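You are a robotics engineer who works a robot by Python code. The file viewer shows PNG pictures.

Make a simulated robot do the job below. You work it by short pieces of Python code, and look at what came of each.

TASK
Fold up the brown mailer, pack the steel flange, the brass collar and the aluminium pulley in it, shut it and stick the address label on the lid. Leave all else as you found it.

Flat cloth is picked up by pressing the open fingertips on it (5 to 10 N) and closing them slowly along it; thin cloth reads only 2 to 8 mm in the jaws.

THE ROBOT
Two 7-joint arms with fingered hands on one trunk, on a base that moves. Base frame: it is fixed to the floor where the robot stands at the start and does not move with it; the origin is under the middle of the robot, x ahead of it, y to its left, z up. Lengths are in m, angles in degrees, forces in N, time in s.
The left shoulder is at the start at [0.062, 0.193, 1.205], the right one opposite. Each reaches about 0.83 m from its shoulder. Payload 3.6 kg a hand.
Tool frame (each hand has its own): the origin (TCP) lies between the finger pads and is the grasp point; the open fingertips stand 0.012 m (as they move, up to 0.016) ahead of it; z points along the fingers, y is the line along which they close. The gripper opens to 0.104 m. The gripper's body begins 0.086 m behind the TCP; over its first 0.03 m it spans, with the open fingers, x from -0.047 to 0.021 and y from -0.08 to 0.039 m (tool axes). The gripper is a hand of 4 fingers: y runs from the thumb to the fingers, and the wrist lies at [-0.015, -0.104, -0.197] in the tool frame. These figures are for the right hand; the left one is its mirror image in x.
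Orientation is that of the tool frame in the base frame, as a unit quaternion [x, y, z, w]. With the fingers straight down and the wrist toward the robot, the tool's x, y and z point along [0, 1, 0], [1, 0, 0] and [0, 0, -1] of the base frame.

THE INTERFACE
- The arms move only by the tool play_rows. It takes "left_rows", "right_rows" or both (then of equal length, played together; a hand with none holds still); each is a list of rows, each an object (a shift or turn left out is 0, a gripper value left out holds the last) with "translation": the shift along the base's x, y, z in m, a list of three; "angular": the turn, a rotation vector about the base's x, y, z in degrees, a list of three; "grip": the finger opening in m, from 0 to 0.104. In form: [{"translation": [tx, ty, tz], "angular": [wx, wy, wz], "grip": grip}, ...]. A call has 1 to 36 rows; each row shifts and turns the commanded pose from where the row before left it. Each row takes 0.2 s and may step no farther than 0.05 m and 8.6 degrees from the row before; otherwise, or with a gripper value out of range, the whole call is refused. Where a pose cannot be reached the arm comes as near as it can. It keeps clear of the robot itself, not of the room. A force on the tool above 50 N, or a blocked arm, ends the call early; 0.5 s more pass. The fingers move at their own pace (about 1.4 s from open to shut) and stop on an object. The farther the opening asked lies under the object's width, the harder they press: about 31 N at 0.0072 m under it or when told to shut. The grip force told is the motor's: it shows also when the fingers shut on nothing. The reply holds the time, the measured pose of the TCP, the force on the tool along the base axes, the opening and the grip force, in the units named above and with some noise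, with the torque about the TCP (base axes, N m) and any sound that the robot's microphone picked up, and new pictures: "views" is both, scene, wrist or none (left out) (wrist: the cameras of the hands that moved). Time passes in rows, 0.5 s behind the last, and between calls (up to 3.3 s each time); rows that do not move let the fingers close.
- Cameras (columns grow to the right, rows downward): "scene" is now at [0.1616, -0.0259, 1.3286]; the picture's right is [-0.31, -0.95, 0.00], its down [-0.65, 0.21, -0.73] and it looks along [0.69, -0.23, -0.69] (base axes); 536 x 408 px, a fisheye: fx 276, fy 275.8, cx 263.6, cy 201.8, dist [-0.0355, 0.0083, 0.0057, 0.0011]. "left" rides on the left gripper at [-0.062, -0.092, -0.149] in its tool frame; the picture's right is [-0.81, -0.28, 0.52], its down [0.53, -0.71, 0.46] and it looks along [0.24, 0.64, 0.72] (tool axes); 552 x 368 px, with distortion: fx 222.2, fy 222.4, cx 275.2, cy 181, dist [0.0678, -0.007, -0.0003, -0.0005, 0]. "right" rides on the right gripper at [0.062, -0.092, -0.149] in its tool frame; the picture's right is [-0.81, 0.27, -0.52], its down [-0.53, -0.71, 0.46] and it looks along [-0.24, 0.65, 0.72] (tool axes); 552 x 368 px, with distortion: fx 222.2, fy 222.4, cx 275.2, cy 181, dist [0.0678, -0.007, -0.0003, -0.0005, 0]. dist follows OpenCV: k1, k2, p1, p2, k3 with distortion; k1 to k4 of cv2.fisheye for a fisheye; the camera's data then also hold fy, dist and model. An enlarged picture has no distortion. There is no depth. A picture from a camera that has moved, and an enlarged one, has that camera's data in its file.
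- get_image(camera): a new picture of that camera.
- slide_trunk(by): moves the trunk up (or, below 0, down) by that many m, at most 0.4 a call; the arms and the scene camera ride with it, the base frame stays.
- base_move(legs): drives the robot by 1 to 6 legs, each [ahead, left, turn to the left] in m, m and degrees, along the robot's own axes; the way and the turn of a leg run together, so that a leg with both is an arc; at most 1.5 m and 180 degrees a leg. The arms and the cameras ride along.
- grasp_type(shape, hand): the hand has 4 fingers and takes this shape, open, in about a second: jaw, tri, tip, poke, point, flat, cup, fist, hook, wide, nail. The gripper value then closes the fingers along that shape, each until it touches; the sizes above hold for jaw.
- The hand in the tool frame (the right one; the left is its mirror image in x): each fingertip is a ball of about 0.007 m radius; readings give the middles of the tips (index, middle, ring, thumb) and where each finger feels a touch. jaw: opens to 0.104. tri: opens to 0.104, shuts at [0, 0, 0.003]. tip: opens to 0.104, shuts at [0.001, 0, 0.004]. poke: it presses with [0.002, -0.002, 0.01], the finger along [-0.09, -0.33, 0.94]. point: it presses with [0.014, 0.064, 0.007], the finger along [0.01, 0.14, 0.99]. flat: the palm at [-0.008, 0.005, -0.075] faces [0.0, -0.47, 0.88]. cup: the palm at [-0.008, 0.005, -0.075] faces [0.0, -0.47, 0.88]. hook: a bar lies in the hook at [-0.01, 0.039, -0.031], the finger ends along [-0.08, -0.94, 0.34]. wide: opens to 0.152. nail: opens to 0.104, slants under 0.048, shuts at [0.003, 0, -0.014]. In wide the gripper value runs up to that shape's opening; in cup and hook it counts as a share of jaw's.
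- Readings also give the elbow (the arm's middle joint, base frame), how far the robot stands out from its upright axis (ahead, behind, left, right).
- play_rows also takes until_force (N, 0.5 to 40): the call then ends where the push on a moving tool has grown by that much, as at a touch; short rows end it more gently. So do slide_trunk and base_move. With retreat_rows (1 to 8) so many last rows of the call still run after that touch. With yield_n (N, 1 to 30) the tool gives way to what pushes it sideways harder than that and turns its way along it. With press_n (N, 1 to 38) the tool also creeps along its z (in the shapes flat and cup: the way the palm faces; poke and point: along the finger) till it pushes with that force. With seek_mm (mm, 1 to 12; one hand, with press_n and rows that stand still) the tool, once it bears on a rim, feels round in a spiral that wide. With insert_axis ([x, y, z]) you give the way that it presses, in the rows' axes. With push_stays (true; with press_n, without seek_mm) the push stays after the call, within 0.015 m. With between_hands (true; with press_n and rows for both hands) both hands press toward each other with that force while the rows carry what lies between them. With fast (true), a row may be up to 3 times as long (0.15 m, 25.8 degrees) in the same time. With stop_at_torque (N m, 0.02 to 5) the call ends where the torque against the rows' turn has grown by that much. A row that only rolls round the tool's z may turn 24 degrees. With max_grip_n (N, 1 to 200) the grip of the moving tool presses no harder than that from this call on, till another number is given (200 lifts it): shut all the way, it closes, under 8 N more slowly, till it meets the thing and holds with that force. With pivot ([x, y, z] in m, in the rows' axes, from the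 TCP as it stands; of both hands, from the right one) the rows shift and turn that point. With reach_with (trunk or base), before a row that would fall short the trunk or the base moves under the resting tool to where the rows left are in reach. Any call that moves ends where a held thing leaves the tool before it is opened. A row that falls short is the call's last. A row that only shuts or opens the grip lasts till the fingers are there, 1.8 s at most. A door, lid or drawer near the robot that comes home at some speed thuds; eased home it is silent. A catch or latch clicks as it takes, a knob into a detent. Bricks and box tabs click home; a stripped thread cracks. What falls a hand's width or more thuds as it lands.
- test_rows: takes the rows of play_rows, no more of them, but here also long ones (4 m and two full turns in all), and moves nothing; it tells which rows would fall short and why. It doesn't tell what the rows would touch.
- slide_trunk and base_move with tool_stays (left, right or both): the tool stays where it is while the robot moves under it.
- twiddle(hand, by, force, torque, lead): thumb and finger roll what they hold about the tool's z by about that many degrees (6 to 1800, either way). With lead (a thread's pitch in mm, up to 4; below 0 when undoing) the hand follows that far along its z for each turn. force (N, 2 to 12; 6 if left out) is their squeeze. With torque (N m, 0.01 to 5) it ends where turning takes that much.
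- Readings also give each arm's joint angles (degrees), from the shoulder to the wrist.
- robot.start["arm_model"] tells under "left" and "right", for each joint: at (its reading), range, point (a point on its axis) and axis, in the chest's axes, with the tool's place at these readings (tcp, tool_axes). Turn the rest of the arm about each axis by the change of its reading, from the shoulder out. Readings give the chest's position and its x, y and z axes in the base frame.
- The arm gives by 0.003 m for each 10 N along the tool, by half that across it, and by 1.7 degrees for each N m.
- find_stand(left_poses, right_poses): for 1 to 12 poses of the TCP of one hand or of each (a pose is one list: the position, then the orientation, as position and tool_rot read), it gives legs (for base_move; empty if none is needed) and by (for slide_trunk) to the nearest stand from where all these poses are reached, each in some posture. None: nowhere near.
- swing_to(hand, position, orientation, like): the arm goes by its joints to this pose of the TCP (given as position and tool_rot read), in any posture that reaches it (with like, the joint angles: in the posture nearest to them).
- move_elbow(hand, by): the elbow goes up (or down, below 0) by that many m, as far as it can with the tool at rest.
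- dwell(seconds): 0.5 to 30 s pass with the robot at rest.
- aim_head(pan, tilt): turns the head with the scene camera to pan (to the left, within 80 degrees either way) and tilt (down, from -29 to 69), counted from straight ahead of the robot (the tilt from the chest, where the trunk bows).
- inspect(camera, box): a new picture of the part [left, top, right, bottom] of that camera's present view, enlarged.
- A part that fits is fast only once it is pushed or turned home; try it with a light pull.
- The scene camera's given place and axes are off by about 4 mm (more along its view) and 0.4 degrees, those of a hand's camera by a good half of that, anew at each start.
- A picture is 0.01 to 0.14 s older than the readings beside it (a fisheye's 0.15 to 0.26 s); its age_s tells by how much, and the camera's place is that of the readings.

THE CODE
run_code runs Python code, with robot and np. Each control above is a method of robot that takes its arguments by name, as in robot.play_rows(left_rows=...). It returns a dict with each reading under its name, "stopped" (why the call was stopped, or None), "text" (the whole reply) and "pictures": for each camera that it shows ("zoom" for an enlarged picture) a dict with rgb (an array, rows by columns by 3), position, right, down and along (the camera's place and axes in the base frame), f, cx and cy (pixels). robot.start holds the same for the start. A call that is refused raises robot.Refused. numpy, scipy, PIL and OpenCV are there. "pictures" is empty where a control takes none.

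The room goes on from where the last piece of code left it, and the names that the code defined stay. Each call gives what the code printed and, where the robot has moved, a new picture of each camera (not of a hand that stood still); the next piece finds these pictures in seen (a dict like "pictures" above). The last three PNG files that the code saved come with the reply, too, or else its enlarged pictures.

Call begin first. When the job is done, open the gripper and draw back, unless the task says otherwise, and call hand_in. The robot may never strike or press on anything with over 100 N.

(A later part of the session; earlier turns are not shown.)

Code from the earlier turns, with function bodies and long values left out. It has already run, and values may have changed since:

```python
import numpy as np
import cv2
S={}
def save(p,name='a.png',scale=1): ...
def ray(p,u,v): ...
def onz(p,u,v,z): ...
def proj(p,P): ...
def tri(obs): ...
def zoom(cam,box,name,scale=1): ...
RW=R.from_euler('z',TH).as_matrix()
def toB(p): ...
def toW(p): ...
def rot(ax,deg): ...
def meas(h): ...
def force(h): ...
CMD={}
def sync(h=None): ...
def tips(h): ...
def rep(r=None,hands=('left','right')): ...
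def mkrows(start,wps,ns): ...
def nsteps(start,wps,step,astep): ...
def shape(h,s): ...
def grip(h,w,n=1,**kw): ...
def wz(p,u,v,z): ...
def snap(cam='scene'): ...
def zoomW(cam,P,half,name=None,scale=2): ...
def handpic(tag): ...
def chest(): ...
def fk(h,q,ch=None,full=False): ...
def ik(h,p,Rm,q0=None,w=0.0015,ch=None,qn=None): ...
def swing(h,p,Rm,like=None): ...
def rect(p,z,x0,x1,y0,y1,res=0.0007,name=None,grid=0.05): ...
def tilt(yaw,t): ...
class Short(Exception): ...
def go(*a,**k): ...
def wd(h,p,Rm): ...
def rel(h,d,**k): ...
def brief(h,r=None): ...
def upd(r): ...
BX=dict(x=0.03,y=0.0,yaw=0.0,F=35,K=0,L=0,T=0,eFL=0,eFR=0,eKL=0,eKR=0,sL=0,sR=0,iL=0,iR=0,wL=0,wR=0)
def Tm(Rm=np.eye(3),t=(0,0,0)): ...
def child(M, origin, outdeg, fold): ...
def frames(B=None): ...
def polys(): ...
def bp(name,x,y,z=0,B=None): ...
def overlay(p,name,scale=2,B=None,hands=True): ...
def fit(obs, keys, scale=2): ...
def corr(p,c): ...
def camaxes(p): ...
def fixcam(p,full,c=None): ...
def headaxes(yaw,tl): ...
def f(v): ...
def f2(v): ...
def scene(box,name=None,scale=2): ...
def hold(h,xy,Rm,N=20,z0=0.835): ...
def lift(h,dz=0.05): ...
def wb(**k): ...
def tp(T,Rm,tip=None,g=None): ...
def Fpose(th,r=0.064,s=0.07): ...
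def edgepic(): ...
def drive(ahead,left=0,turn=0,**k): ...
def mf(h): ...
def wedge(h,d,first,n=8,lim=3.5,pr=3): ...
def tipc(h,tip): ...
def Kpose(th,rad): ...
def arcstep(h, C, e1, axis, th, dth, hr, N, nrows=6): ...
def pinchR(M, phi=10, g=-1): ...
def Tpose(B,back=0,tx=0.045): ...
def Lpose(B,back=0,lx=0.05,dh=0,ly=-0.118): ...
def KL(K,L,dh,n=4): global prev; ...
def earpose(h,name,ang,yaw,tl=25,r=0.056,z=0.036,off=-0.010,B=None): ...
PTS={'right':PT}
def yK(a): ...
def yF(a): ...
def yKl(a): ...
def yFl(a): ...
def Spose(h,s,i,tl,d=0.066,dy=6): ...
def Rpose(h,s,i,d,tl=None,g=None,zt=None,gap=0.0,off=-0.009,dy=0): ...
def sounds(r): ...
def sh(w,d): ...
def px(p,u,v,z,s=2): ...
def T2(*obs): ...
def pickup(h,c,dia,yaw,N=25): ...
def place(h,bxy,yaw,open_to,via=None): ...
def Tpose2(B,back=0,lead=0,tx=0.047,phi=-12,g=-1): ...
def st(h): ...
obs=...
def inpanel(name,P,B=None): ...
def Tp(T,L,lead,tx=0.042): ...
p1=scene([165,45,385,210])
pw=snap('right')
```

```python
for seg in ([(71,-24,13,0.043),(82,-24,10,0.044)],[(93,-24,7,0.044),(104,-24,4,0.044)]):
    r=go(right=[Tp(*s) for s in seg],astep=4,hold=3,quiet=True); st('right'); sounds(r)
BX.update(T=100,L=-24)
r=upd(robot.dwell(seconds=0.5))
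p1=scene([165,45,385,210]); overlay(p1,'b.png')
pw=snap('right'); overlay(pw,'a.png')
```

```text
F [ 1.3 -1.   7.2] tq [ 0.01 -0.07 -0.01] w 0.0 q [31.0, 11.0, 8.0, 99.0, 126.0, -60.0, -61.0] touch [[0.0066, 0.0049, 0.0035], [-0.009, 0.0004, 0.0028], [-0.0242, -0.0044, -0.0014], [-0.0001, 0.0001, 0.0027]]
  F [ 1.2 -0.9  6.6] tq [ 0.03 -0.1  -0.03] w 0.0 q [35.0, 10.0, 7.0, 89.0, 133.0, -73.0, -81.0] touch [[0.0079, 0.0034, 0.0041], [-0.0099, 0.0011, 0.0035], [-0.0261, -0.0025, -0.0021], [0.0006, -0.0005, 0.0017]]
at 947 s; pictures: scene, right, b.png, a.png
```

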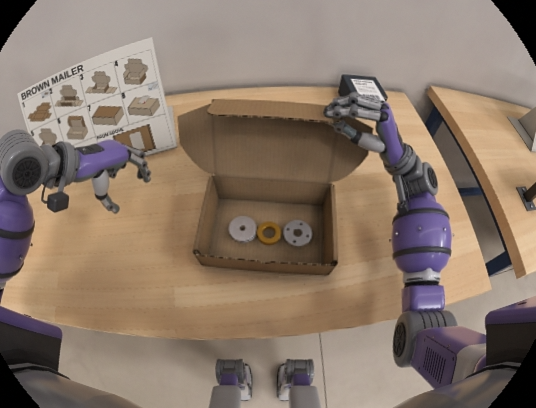

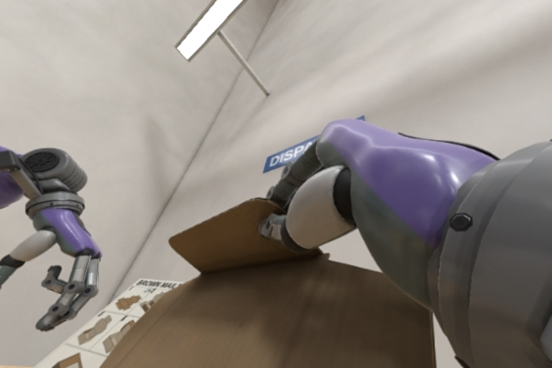

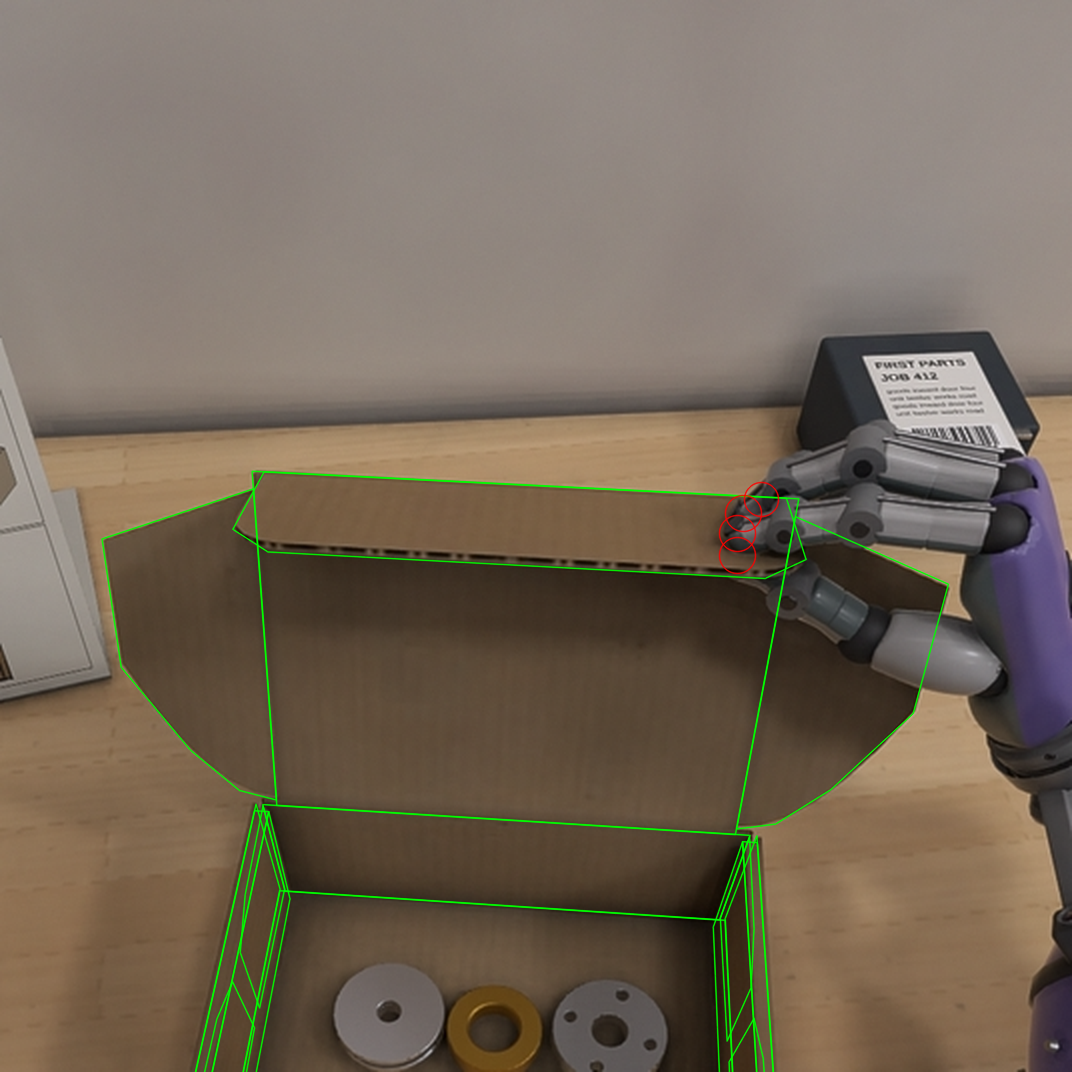

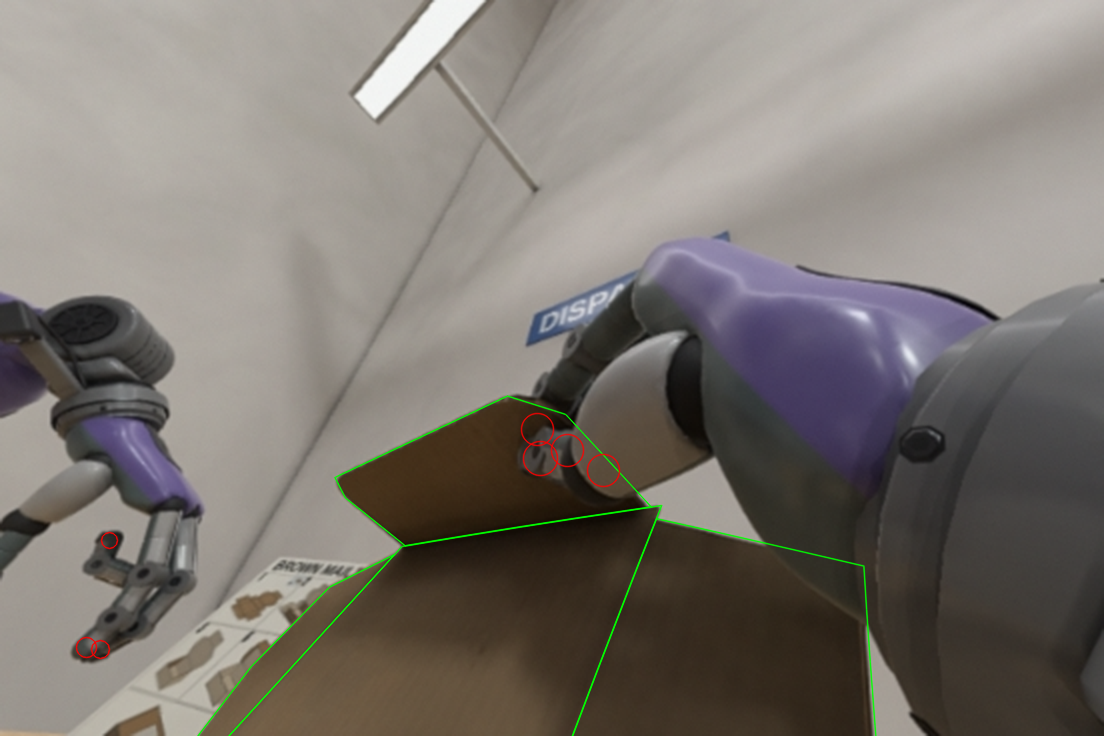

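```python
for seg in ([(93,-25,3,0.045),(82,-25.5,2,0.046)],[(70,-26,0,0.046)]):
    r=go(right=[Tp(*s) for s in seg],astep=5,hold=3,quiet=True); st('right')
BX.update(T=68,L=-26)
r=grip('right',0.04)
go(right=Tpose2(BX,back=0.09,tx=0.046),step=0.02,hold=3)
r=upd(robot.dwell(seconds=0.5))
p1=scene([165,45,385,210]); overlay(p1,'b.png')
pw=snap('right'); overlay(pw,'a.png')
```

```text
F [ 1.1 -1.9  2.9] tq [ 0.03 -0.05  0.04] w 0.0 q [29.0, 18.0, 2.0, 103.0, 127.0, -50.0, -52.0] touch [[0.0075, 0.0027, 0.003], [-0.0102, 0.0002, 0.0036], [-0.0254, 0.0004, -0.0036], [-0.0013, -0.0009, 0.0019]]
  F [1.4 0.  2.2] tq [ 0.01 -0.1   0.04] w 0.0 q [29.0, 27.0, -3.0, 108.0, 122.0, -37.0, -32.0] touch [[0.0064, 0.0015, 0.0026], [-0.0102, 0.0014, 0.0038], [-0.0257, 0.0004, -0.002], [-0.001, -0.001, 0.0027]]
  | left_mean force: [0.18, 0.36, 0.16]
  | right_mean force: [-0.4, -0.07, 0.0]
right p [-0.02   -0.1566  1.0671] err [-0.3 -0.4 -0.4] 0.3° F [-0.4 -0.   0.1] w 0.0397 0.1 q [ 24  35   9 107 130 -45 -29]
at 954 s; pictures: scene, right, b.png, a.png
```

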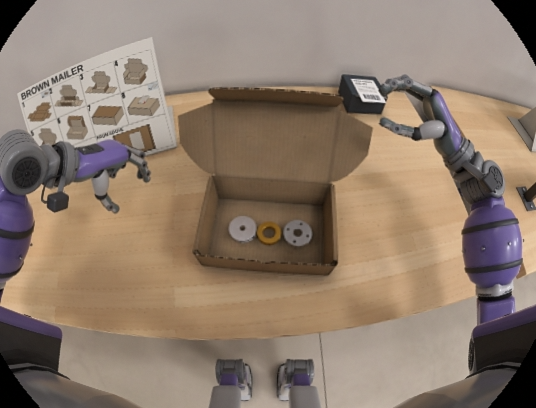

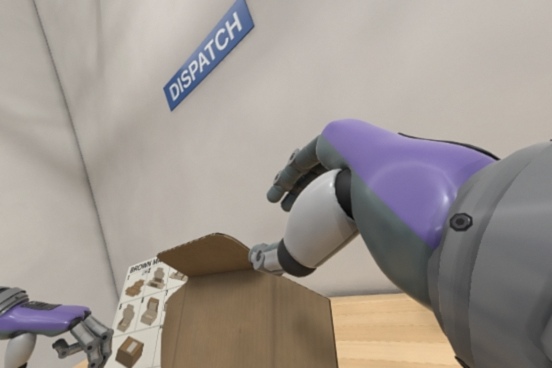

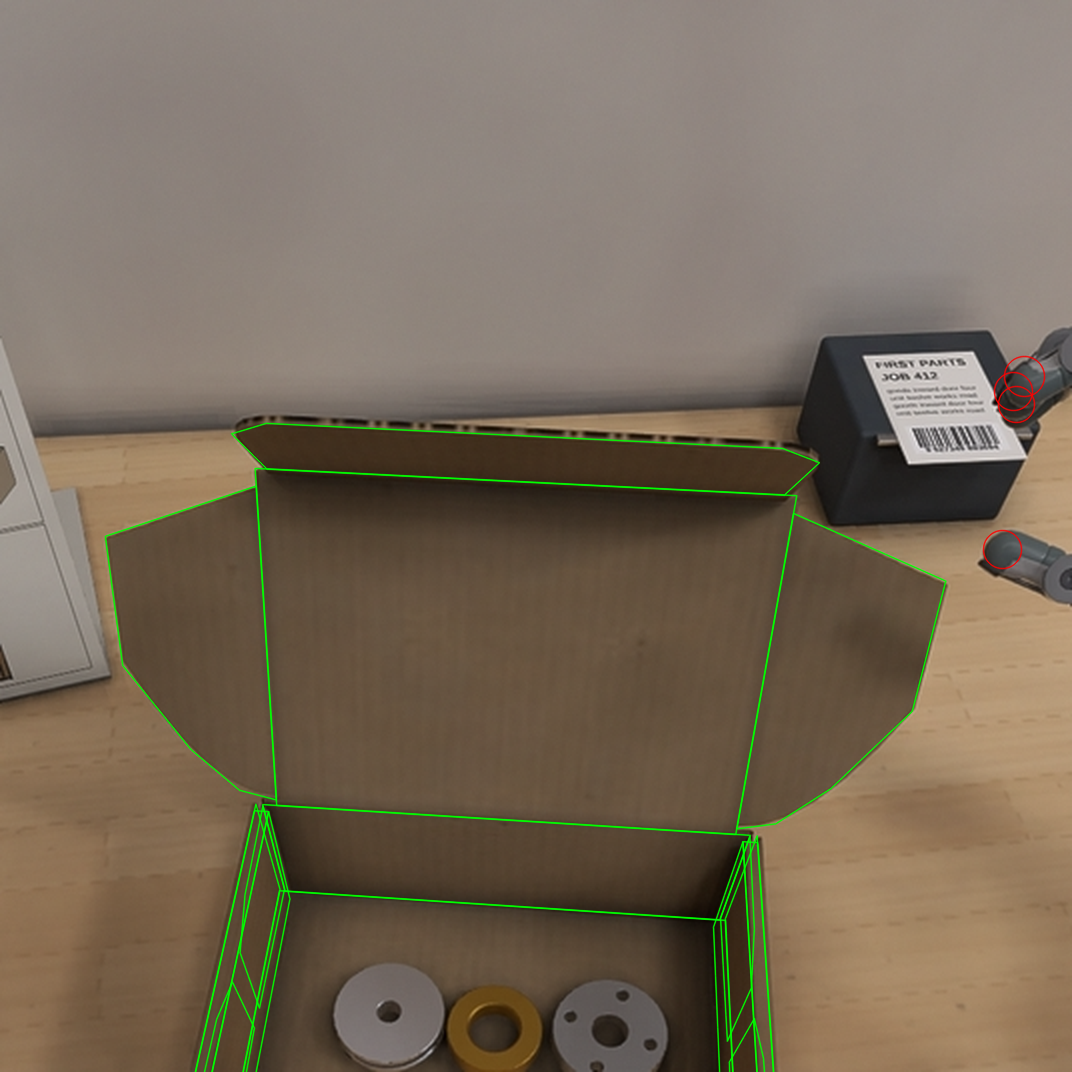

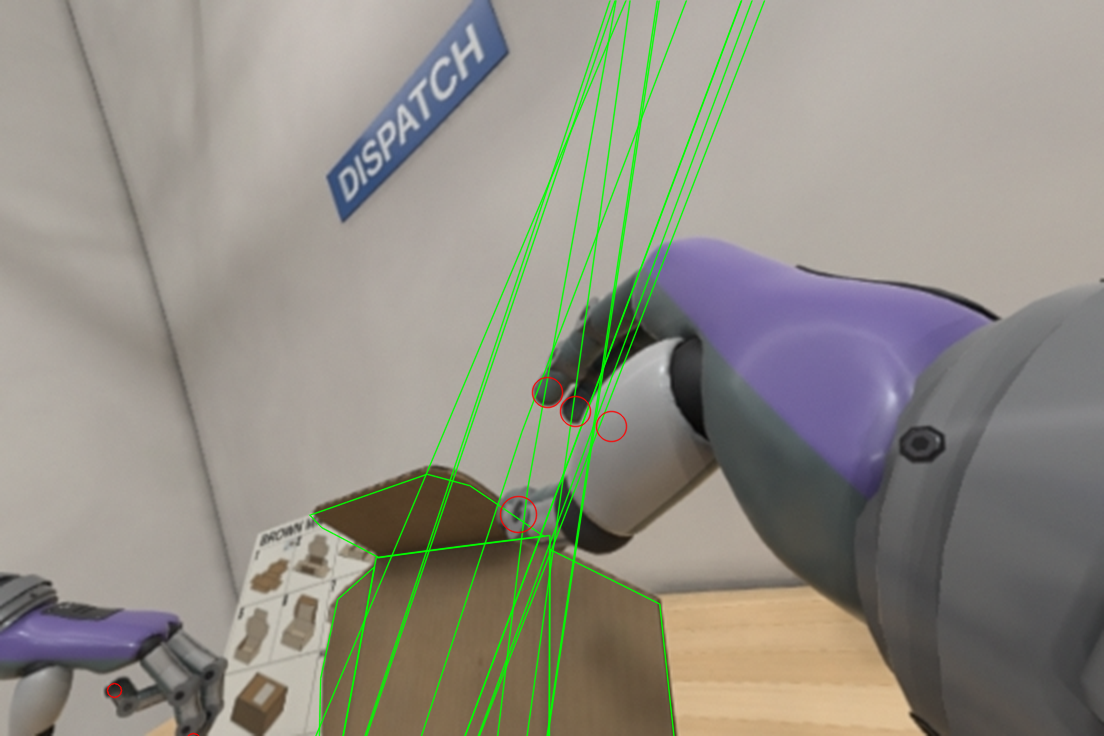

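```python
BX.update(T=67,L=-26)
from matplotlib.path import Path as _P
```

```text
Traceback (most recent call last):
  File "code108", line 2, in <module>
    from matplotlib.path import Path as _P
ModuleNotFoundError: No module named 'matplotlib'
at 954 s; pictures: none, as the robot has not moved
```

```python
BX.update(T=67,L=-26)
def Hpose(h,B,y,psi=30,tx=0.050,back=0,lead=0):
    g=1 if h=='left' else -1
    M=frames(B)['T']@Tm(rot('y',-lead)); e,yy,n=M[:3,0],M[:3,1],M[:3,2]; f=np.radians(psi)
    z=-e*np.cos(f)-g*yy*np.sin(f); yt=-n; Rm=np.array([np.cross(yt,z),yt,z]).T
    return (bp('T',tx,y,-0.0005,B)-back*z,Rm)
def Wpose(h,ang,yaw,tl,r=0.052,lx=0.095,off=-0.009,B=None):
    n='wR' if h=='right' else 'wL'; B=dict(B or BX); B[n]=ang
    return tp(bp(n,r,lx if h=='right' else -lx,off,B),tilt(yaw,tl),PTS[h])
def sdist(P,B):
    # distance of points to each panel
    Fr=frames(B); out={}
    for n,pl in polys().items():
        if n[0]=='e': continue
        Q=(np.linalg.inv(Fr[n])@np.c_[P,np.ones(len(P))].T).T[:,:3]
        c=(np.array(pl)*1000).astype(np.float32)
        d2=np.array([max(0,-cv2.pointPolygonTest(c,(float(q[0]*1000),float(q[1]*1000)),True))/1000 for q in Q])
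        out[n]=np.hypot(d2,Q[:,2]+0.0)
    return out
def seg(a,b,n=6): return list(np.linspace(a,b,n))
def handpts(h,kind):
    if kind=='point':
        G={'shaft':seg((0.0145,0.064,-0.02),(0.012,0.05,-0.095),8),'curl':seg((-0.008,0.045,-0.09),(-0.008,0.025,-0.04))+seg((-0.035,0.045,-0.09),(-0.035,0.025,-0.04)),
           'thumb':seg((0.005,-0.045,-0.11),(0.005,-0.01,-0.03)),'palm':[(x,y,z) for x in(-0.04,0.015) for y,z in((0.03,-0.1),(-0.03,-0.12),(-0.06,-0.17),(-0.1,-0.2))],'cam':[(0.062,-0.092,-0.149)]}
    else:
        G={'fing':sum([seg((x,0.012,-0.01),(x,0.045,-0.05),4)+seg((x,0.045,-0.05),(x,0.035,-0.1),3) for x in(0.006,-0.03)],[]),
           'thumb':seg((0,-0.015,-0.01),(0,-0.05,-0.07))+seg((0,-0.05,-0.07),(0,-0.05,-0.12),3),'palm':[(x,y,z) for x in(-0.04,0.015) for y,z in((0.03,-0.1),(-0.03,-0.12),(-0.06,-0.17),(-0.1,-0.2))],'cam':[(0.062,-0.092,-0.149)]}
    m=np.array([-1 if h=='left' else 1,1,1.])
    return {k:np.array(v)*m for k,v in G.items()}
def clear(h,kind,pose,B):
    o={}
    for k,v in handpts(h,kind).items():
        d=sdist(v@pose[1].T+pose[0],B); n=min(d,key=lambda n:d[n].min()); o[k]=(n,int(d[n].min()*1000))
    return o
def allpts(h,kind,pose): return np.vstack(list(handpts(h,kind).values()))@pose[1].T+pose[0]
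from scipy.spatial.distance import cdist
for psi in (20,40):
    Hp=Hpose('left',BX,-0.04,psi); q,e,a=ik('left',*Hp,[40,30,0,110,80,-40,0]); print('hold',psi,Hp[0].round(3),q.round(0),round(e,4),round(a,1),round(wd('left',*Hp),3),clear('left','jaw',Hp,wb(wR=130)))
for (y0,y1,tl) in ((76,62,25),(80,60,45),(85,60,60)):
    q=[40,40,0,100,90,-50,30]; print(y0,y1,tl)
    for ang in (0,45,90,132):
        Wp=Wpose('right',ang,y0+(y1-y0)*ang/132,tl); q,e,a=ik('right',*Wp,q)
        print('  ',ang,q.round(0),round(e,4),round(a,1),round(wd('right',*Wp),3),clear('right','point',Wp,wb(wR=ang)),int(1000*cdist(allpts('right','point',Wp),allpts('left','jaw',Hp)).min()))
```

```text
hold 20 [ 0.    -0.023  1.057] [ 33. -13. -27. 131. -11. -65.  14.] 0.0 0.0 0.304 {'fing': ('T', 12), 'thumb': ('T', 14), 'palm': ('T', 65), 'cam': ('T', 166)}
hold 40 [ 0.    -0.023  1.057] [ 34.  -6. -18. 128.  20. -56.  14.] 0.0 0.0 0.316 {'fing': ('T', 12), 'thumb': ('T', 14), 'palm': ('T', 42), 'cam': ('T', 160)}
76 62 25
   0 [ 51.  41.  -5.  82. 100. -87. -70.] 0.0 0.0 0.491 {'shaft': ('wR', 0), 'curl': ('wR', 42), 'thumb': ('wR', 66), 'palm': ('wR', 73), 'cam': ('wR', 201)} 163
   45 [ 39.  43.   2.  99. 100. -81. -59.] 0.0 0.0 0.434 {'shaft': ('wR', 9), 'curl': ('wR', 54), 'thumb': ('wR', 77), 'palm': ('wR', 79), 'cam': ('wR', 207)} 144
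   90 [ 32.  42.   5. 112.  94. -75. -48.] 0.0 0.0 0.383 {'shaft': ('wR', 18), 'curl': ('wR', 67), 'thumb': ('wR', 88), 'palm': ('wR', 91), 'cam': ('wR', 219)} 113
   132 [ 32.  38.   1. 118.  84. -70. -39.] 0.0 0.0 0.359 {'shaft': ('wR', 22), 'curl': ('T', 50), 'thumb': ('wR', 79), 'palm': ('T', 68), 'cam': ('sR', 214)} 83
80 60 45
   0 [ 52.  30.   3.  62. 107. -97. -86.] 0.0 0.0 0.544 {'shaft': ('wR', 3), 'curl': ('wR', 49), 'thumb': ('wR', 64), 'palm': ('wR', 81), 'cam': ('wR', 200)} 169
   45 [ 37.  29.  12.  86. 107. -88. -75.] 0.0 0.0 0.479 {'shaft': ('wR', 13), 'curl': ('wR', 61), 'thumb': ('wR', 74), 'palm': ('wR', 90), 'cam': ('wR', 206)} 150
   90 [ 27.  25.  15. 103. 102. -78. -67.] 0.0 0.0 0.419 {'shaft': ('wR', 22), 'curl': ('wR', 69), 'thumb': ('wR', 81), 'palm': ('wR', 103), 'cam': ('tR', 211)} 119
   132 [ 23.  20.  13. 111.  93. -70. -62.] 0.0 0.0 0.388 {'shaft': ('wR', 25), 'curl': ('wR', 50), 'thumb': ('wR', 64), 'palm': ('T', 95), 'cam': ('tR', 165)} 90
85 60 60
   0 [  63.   24.    6.   34.  107. -109. -101.] 0.0001 0.0 0.591 {'shaft': ('wR', 6), 'curl': ('wR', 52), 'thumb': ('wR', 63), 'palm': ('wR', 86), 'cam': ('wR', 196)} 173
   45 [ 42.  21.  17.  71. 111. -98. -85.] 0.0 0.0 0.522 {'shaft': ('wR', 17), 'curl': ('wR', 63), 'thumb': ('wR', 73), 'palm': ('wR', 96), 'cam': ('wR', 203)} 154
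   90 [ 30.  14.  21.  92. 108. -87. -79.] 0.0 0.0 0.46 {'shaft': ('wR', 24), 'curl': ('wR', 66), 'thumb': ('wR', 71), 'palm': ('wR', 108), 'cam': ('tR', 185)} 123
   132 [ 25.   7.  20. 101. 101. -77. -78.] 0.0 0.0 0.427 {'shaft': ('wR', 26), 'curl': ('wR', 45), 'thumb': ('wR', 48), 'palm': ('L', 100), 'cam': ('sR', 133)} 94
at 954 s; pictures: none, as the robot has not moved
```

```python
go(right=([-0.03,-0.27,1.05],CMD['right'][1]),left=([-0.11,0.24,1.10],tilt(-35,25)),quiet=True)
shape('right','point'); shape('left','jaw'); grip('left',0.05)
Hp=Hpose('left',BX,-0.055,35,back=0.085)
go(left=[(Hp[0]+np.array([-0.02,0.08,0.01]),Hp[1]),Hp],hold=2)
Wp=Wpose('right',0,78,30,r=0.125,off=-0.03,lx=0.11); q,e,a=ik('right',*Wp,[51,41,-5,82,100,-87,-70]); print(Wp[0].round(3),q.round(0),e,a,wd('right',*Wp)); print(S['right_joint angles'])
r=upd(robot.dwell(seconds=0.5))
overlay(snap('left'),'a.png')
```

```text
resync left [ 0.0039  0.007  -0.0273]
['left hand out of reach, approached as far as the arm can: row 6 (row 6: joint 4 at its end (1 is at the shoulder); short by 0.029 m and 4.0 degrees)']
Traceback (most recent call last):
  File "code110", line 1, in <module>
    go(right=([-0.03,-0.27,1.05],CMD['right'][1]),left=([-0.11,0.24,1.10],tilt(-35,25)),quiet=True)
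    ~~^^^^^^^^^^^^^^^^^^^^^^^^^^^^^^^^^^^^^^^^^^^^^^^^^^^^^^^^^^^^^^^^^^^^^^^^^^^^^^^^^^^^^^^^^^^^^
  File "code14", line 9, in go
    print([l for l in r['text'].split('\n') if 'out of reach' in l]); raise Short()
                                                                      ^^^^^^^^^^^^^
Short
at 956 s; pictures: scene, right, left
```

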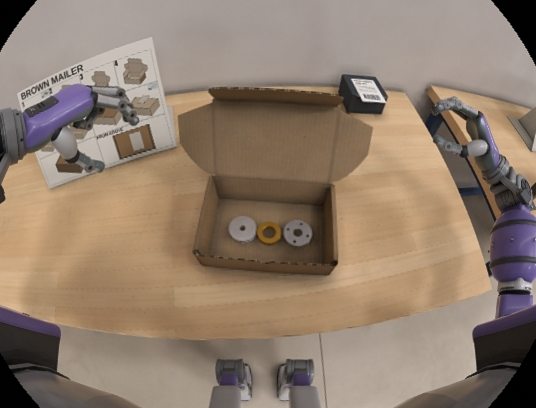

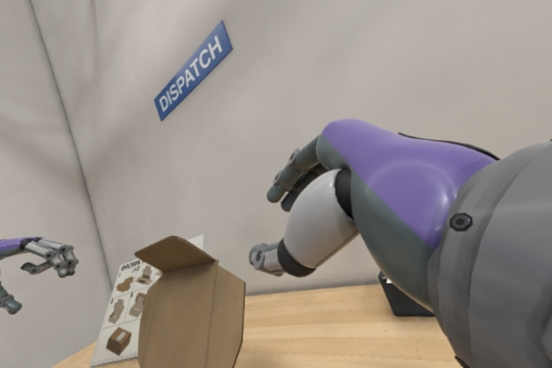

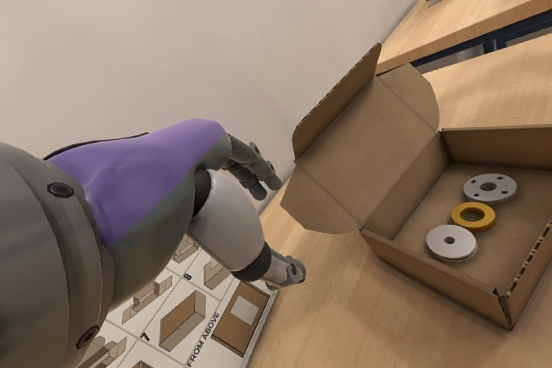

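```python
sync('left'); sync('right')
shape('right','point'); shape('left','jaw'); grip('left',0.05)
print(meas('left')[0].round(3), S['left_joint angles'], wd('left',*CMD['left']))
for psi in (35,50):
  for back in (0,0.05,0.085):
    Hp=Hpose('left',BX,-0.055,psi,back=back); print(psi,back,Hp[0].round(3),round(wd('left',*Hp),3),[round(wd('left',Hp[0]+np.array([0,dy,0]),Hp[1]),3) for dy in (0.05,0.1,0.15,0.2)], ik('left',*Hp,[34,10,-18,128,20,-56,14])[0].round(0))
```

```text
right point [[0.0156, 0.0677, -0.0019], [-0.0096, -0.0084, -0.0519], [-0.0257, -0.0104, -0.0591], [0.018, 0.0325, -0.0268]] None
left jaw [[-0.0066, 0.0578, 0.0025], [0.0115, 0.0591, 0.0042], [0.0274, 0.0502, 0.0022], [-0.0007, -0.0598, 0.0023]] None
[-0.106  0.247  1.072] [24.9, 54.1, 23.2, 144.0, 75.2, -74.0, 7.4] 0.24071990859169537
35 0 [-0.001 -0.038  1.057] 0.312 [np.float64(0.296), np.float64(0.287), np.float64(0.287), np.float64(0.296)] [ 35.  -5. -24. 129.   8. -58.  20.]
35 0.05 [-0.025 -0.008  1.088] 0.27 [np.float64(0.258), np.float64(0.254), np.float64(0.26), np.float64(0.275)] [ 37.  -2. -22. 138.  11. -67.  23.]
35 0.085 [-0.042  0.014  1.11 ] 0.243 [np.float64(0.234), np.float64(0.234), np.float64(0.245), np.float64(0.265)] [ 41.   1. -19. 141.  17. -72.  26.]
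50 0 [-0.001 -0.038  1.057] 0.334 [np.float64(0.324), np.float64(0.322), np.float64(0.327), np.float64(0.34)] [ 35.   2. -20. 124.  32. -47.  18.]
50 0.05 [-0.018  0.001  1.082] 0.3 [np.float64(0.296), np.float64(0.3), np.float64(0.312), np.float64(0.331)] [ 35.   6. -15. 132.  37. -52.  21.]
50 0.085 [-0.031  0.029  1.099] 0.28 [np.float64(0.28), np.float64(0.289), np.float64(0.306), np.float64(0.33)] [ 35.   9. -10. 136.  41. -56.  23.]
at 960 s; pictures: scene, right, left
```

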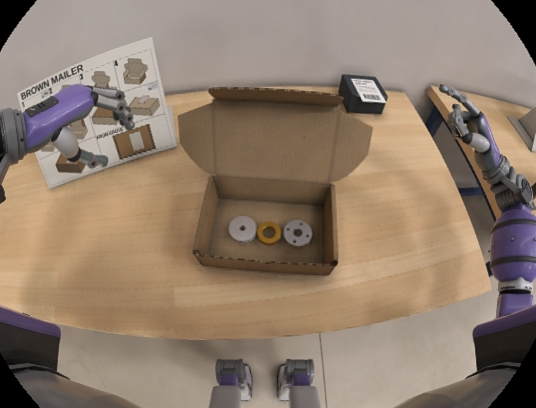

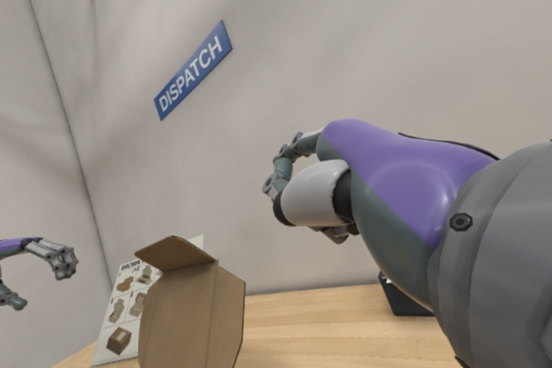

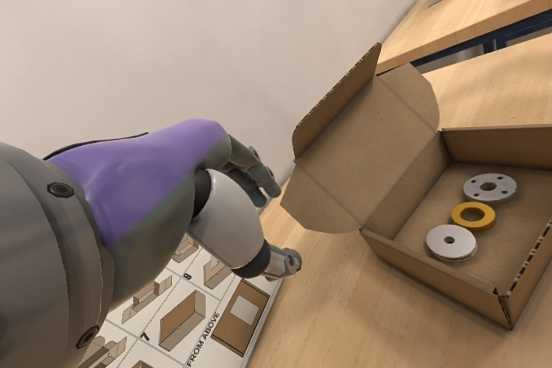

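```python
def HP(h,B,y,back=0,lead=0,tx=0.052): return Hpose(h,B,y,42,tx=tx,back=back,lead=lead)
a1=HP('left',BX,0.18,back=0.07); a2=HP('left',BX,-0.055,back=0.06)
print(a1[0].round(3),wd('left',*a1),wd('left',*a2),wd('left',*HP('left',BX,0.03,back=0.065)))
go(left=[a1],hold=0)
go(left=[a2],hold=2)
r=upd(robot.dwell(seconds=0.5))
overlay(snap('left'),'a.png')
Wp=Wpose('right',0,78,30,r=0.125,off=-0.03,lx=0.11); q,e,a=ik('right',*Wp,[51,41,-5,82,100,-87,-70]); print(Wp[0].round(3),q.round(0),e,a,wd('right',*Wp)); print(S['right_joint angles'])
```

```text
[-0.015  0.245  1.098] 0.3273520738968385 0.2725425649303797 0.26888928008364205
left p [-0.0147  0.2448  1.0988] err [-0.1 -0.5  0.3] 0.3° F [0.5 0.4 0.1] w 0.0499 0.0 q [ 29  33  20 125  81 -55   4]
  | left_mean force: [-0.42, -0.31, -0.12]
  | right_mean force: [0.07, 0.3, -0.24]
left p [-0.0275  0.0056  1.0933] err [-0.   1.7  0.6] 0.2° F [ 0.5 -0.1  1.3] w 0.0499 0.1 q [ 40  12 -22 137  22 -58  35]
[ 0.026 -0.281  0.928] [ 63.  41.  -6.  55. 103. -99. -86.] 1.5680123409390013e-05 0.005348600916809276 0.5598237489631664
[24.5, 38.9, 19.5, 89.4, 138.8, -63.7, -34.5]
at 965 s; pictures: scene, left, a.png
```

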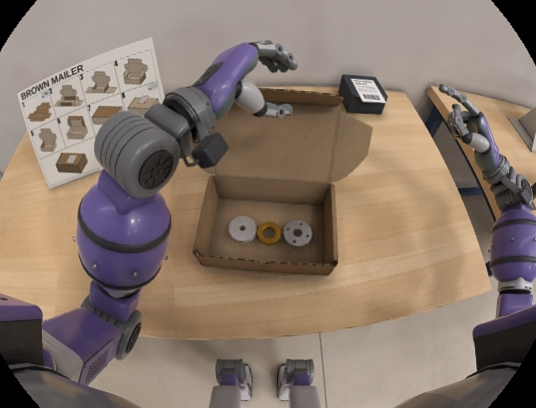

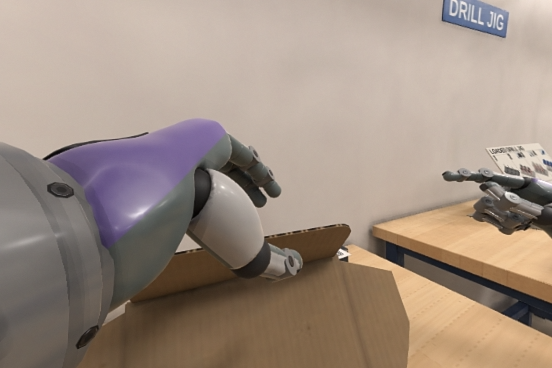

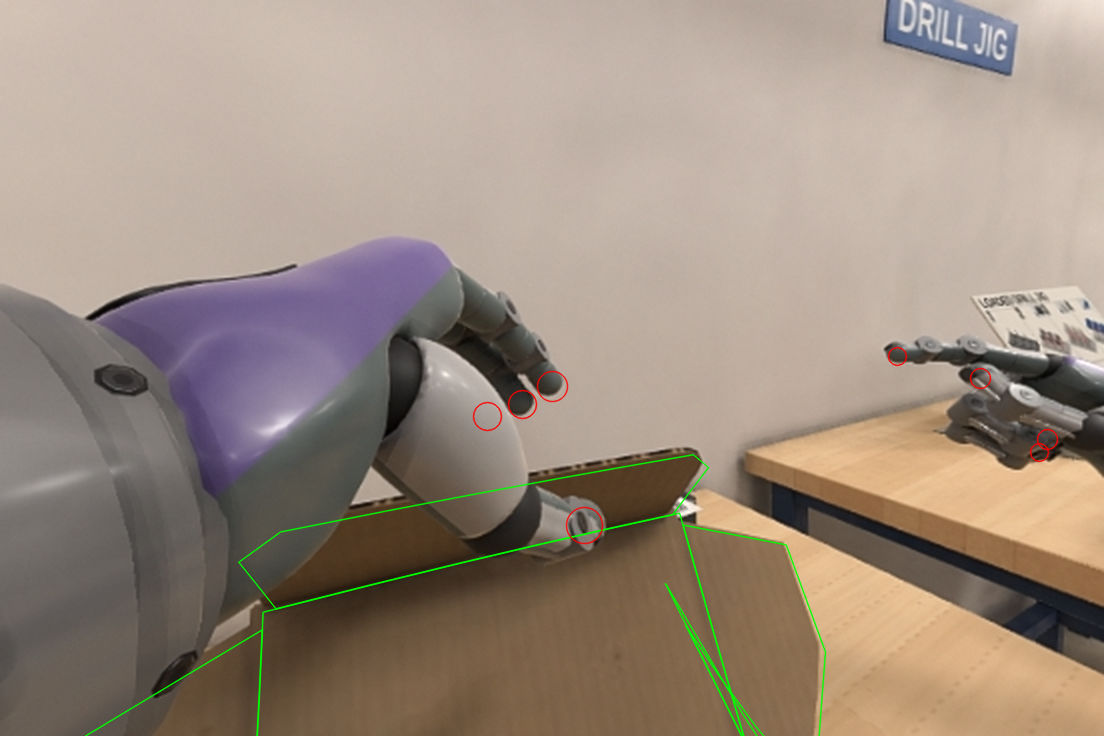

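```python
go(left=[HP('left',BX,-0.055)],step=0.015,hold=1,quiet=True)
r=grip('left',0.0,max_grip_n=31); r=rel('left',[0,0,0],hold=3,quiet=True); st('left')
wp=[HP('left',wb(T=67+(90-67)*t,L=-26+14*t),-0.055,lead=-12*t,tx=0.052-0.002*t) for t in (0.33,0.66,1)]
print([round(wd('left',*w),3) for w in wp])
r=go(left=wp,astep=4,hold=3,quiet=True); st('left')
BX.update(T=88,L=-12)
r=upd(robot.dwell(seconds=0.5))
overlay(snap('left'),'a.png'); p1=scene([220,45,420,245]); overlay(p1,'b.png')
for (y0,y1,tl) in ((76,62,25),(76,62,35)):
    q=[40,40,0,100,90,-50,-30]; print(y0,y1,tl)
    for ang,rr,off in ((0,0.11,-0.03),(0,0.054,-0.009),(45,0.054,-0.009),(90,0.054,-0.009),(135,0.054,-0.009)):
        Wp=Wpose('right',ang,y0+(y1-y0)*ang/132,tl,r=rr,off=off); q,e,a=ik('right',*Wp,q)
        print('  ',ang,q.round(0),round(e,4),round(a,1),round(wd('right',*Wp),3),clear('right','point',Wp,wb(wR=ang)),int(1000*cdist(allpts('right','point',Wp),allpts('left','jaw',CMD['left'])).min()))
```

```text
F [ 1.3 -0.5  2.5] tq [ 0.04 -0.09 -0.08] w 0.0 q [42.0, 12.0, -31.0, 127.0, 14.0, -48.0, 40.0] touch [[-0.0058, 0.0004, 0.0043], [0.0126, -0.0002, 0.0027], [0.0281, 0.0005, 0.0018], [-0.0001, -0.0034, 0.0035]]
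[np.float64(0.311), np.float64(0.311), np.float64(0.32)]
  F [ 1.4 -0.4  7.7] tq [ 0.1  -0.28 -0.05] w 0.0 q [25.0, 16.0, -34.0, 127.0, -0.0, -11.0, 31.0] touch [[-0.0059, 0.0, 0.0042], [0.0115, 0.0012, 0.004], [0.028, 0.0017, 0.0011], [0.0011, -0.0036, 0.0014]]
76 62 25
   0 [ 53.  45.  -4.  74. 104. -92. -76.] 0.0 0.0 0.515 {'shaft': ('wR', 57), 'curl': ('wR', 106), 'thumb': ('wR', 126), 'palm': ('wR', 121), 'cam': ('wR', 246)} 205
   0 [ 46.  44.  -3.  89. 103. -85. -67.] 0.0 0.0 0.471 {'shaft': ('wR', 2), 'curl': ('wR', 46), 'thumb': ('wR', 68), 'palm': ('wR', 73), 'cam': ('wR', 200)} 147
   45 [ 33.  45.   6. 105. 102. -80. -58.] 0.0 0.0 0.412 {'shaft': ('wR', 11), 'curl': ('wR', 57), 'thumb': ('wR', 77), 'palm': ('wR', 80), 'cam': ('wR', 206)} 125
   90 [ 25.  43.   8. 118.  95. -73. -47.] 0.0 0.0 0.359 {'shaft': ('wR', 18), 'curl': ('wR', 67), 'thumb': ('wR', 88), 'palm': ('wR', 90), 'cam': ('wR', 218)} 89
   135 [ 27.  39.   3. 124.  84. -69. -37.] 0.0 0.0 0.335 {'shaft': ('wR', 20), 'curl': ('T', 34), 'thumb': ('wR', 79), 'palm': ('T', 54), 'cam': ('T', 193)} 54
76 62 35
   0 [ 51.  41.   1.  67. 108. -94. -82.] 0.0 0.0 0.533 {'shaft': ('wR', 59), 'curl': ('wR', 108), 'thumb': ('wR', 125), 'palm': ('wR', 129), 'cam': ('wR', 251)} 207
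   0 [ 44.  38.   2.  83. 107. -87. -74.] 0.0 0.0 0.488 {'shaft': ('wR', 4), 'curl': ('wR', 49), 'thumb': ('wR', 66), 'palm': ('wR', 77), 'cam': ('wR', 204)} 149
   45 [ 30.  39.  10. 100. 106. -80. -66.] 0.0 0.0 0.43 {'shaft': ('wR', 13), 'curl': ('wR', 60), 'thumb': ('wR', 75), 'palm': ('wR', 84), 'cam': ('wR', 210)} 127
   90 [ 22.  35.  13. 114. 100. -73. -58.] 0.0 0.0 0.377 {'shaft': ('wR', 20), 'curl': ('wR', 69), 'thumb': ('wR', 86), 'palm': ('wR', 96), 'cam': ('wR', 221)} 92
   135 [ 21.  31.   8. 120.  90. -67. -50.] 0.0 0.0 0.351 {'shaft': ('wR', 22), 'curl': ('T', 46), 'thumb': ('wR', 75), 'palm': ('T', 65), 'cam': ('sR', 187)} 57
at 972 s; pictures: scene, left, a.png, b.png
```

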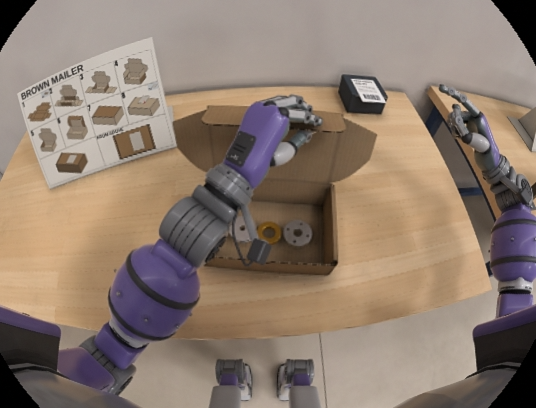

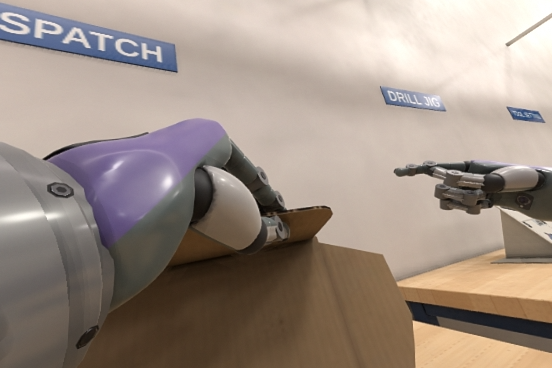

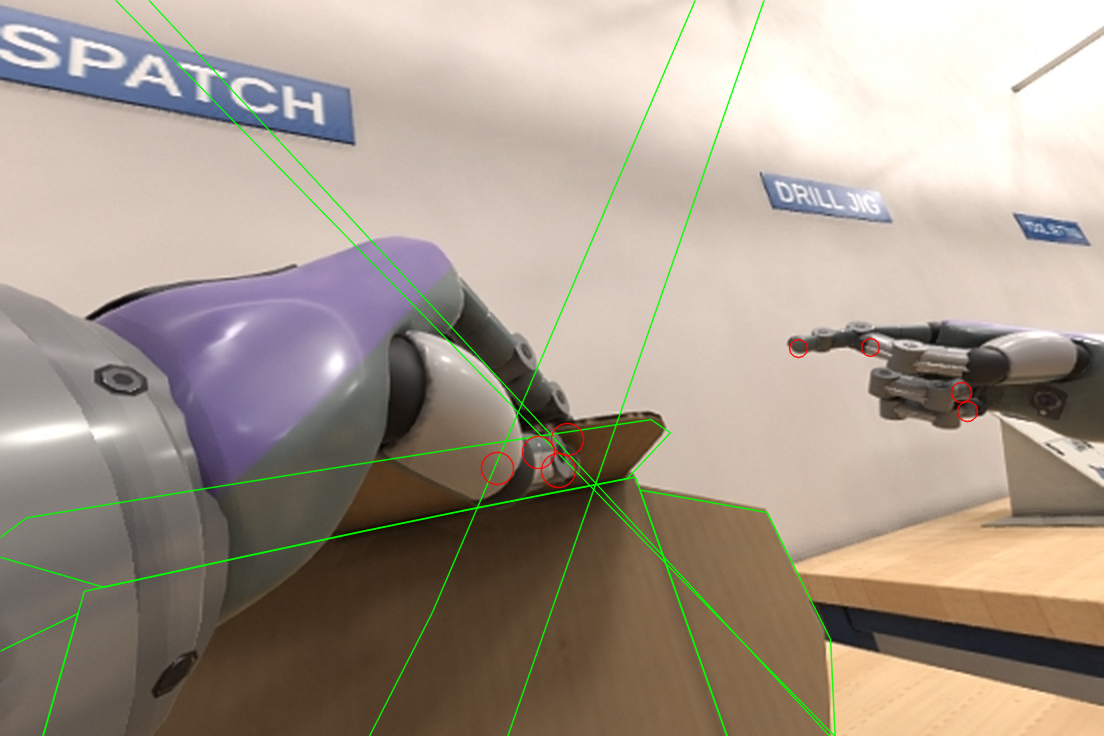

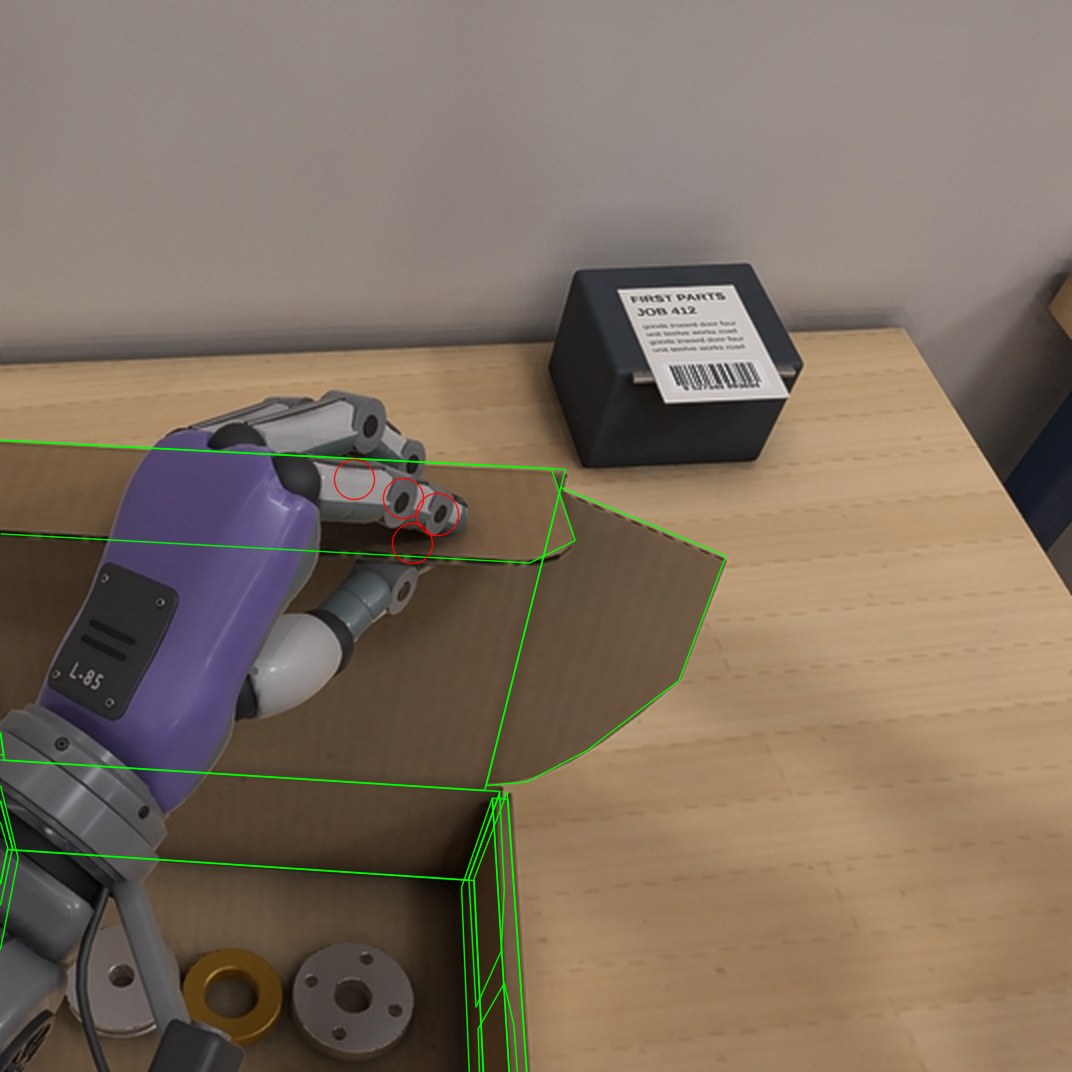

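```python
def WP(h,ang,r=0.054,off=-0.009,lx=0.095,tl=30):
    g=1 if h=='right' else -1
    y0,y1=(74,60) if h=='right' else (-82,-68)
    return Wpose(h,ang,y0+(y1-y0)*ang/132,tl,r=r,off=off,lx=lx)
w0=WP('right',0,r=0.11,off=-0.025,lx=0.11)
go(right=[w0]); 
go(right=[WP('right',0,off=-0.025)],step=0.02,hold=2); 
for seg_ in ([0,10,20],[32,45]):
    r=go(right=[WP('right',a) for a in seg_],step=0.008,hold=3,quiet=True); st('right'); st('left')
BX['wR']=45
r=upd(robot.dwell(seconds=0.5))
overlay(snap('left'),'a.png'); p1=scene([220,45,420,245]); overlay(p1,'b.png')
```

```text
| left_touch: [[-0.0059, -0.0006, 0.0031], [0.0106, 0.0009, 0.004], [0.0278, 0.0015, 0.0008], [-0.0004, -0.0035, 0.0021]]
right p [-0.0056 -0.264   0.9435] err [-0.8  0.1 -1.7] 0.1° F [-0.2  0.4 -0.5] w 0.0 0.0 q [ 50  47  -4  75 111 -88 -76]
  | left_mean force: [0.51, -0.36, 6.51]
  | left_touch: [[-0.0061, -0.0002, 0.0038], [0.0105, 0.0015, 0.0044], [0.0277, 0.0013, 0.0015], [0.0002, -0.0024, 0.0022]]
  | right_mean force: [0.11, 0.32, 0.19]
right p [-0.005  -0.2079  0.9297] err [-0.7  0.1 -0.9] 0.3° F [-0.1 -0.3 -0.7] w 0.0 0.1 q [ 47  43  -6  84 107 -81 -71]
  F [ 1.8  0.  -0.1] tq [-0.04  0.1  -0.1 ] w 0.0961 q [36.0, 46.0, 1.0, 95.0, 109.0, -77.0, -67.0] touch [[0.0203, 0.0625, -0.0172], None, None, None]
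  F [-0.  -0.4  7.1] tq [ 0.14 -0.27 -0.11] w 0.0 q [25.0, 16.0, -34.0, 127.0, 0.0, -11.0, 31.0] touch [[-0.0054, -0.0013, 0.0044], [0.013, 0.0011, 0.005], [0.0266, 0.0019, 0.0007], [-0.0003, -0.0036, 0.0022]]
  F [ 2.  -1.3 -0.5] tq [-0.    0.04 -0.12] w 0.0961 q [28.0, 48.0, 5.0, 104.0, 108.0, -71.0, -63.0] touch [[0.0179, 0.0679, 0.0027], None, None, None]
  F [-0.  -0.6  7.8] tq [ 0.08 -0.25 -0.09] w 0.0 q [25.0, 16.0, -34.0, 127.0, 0.0, -10.0, 31.0] touch [[-0.0056, -0.0011, 0.0041], [0.0132, 0.0006, 0.0049], [0.0277, 0.0018, 0.0005], [0.0, -0.0039, 0.0024]]
at 980 s; pictures: scene, right, a.png, b.png
```

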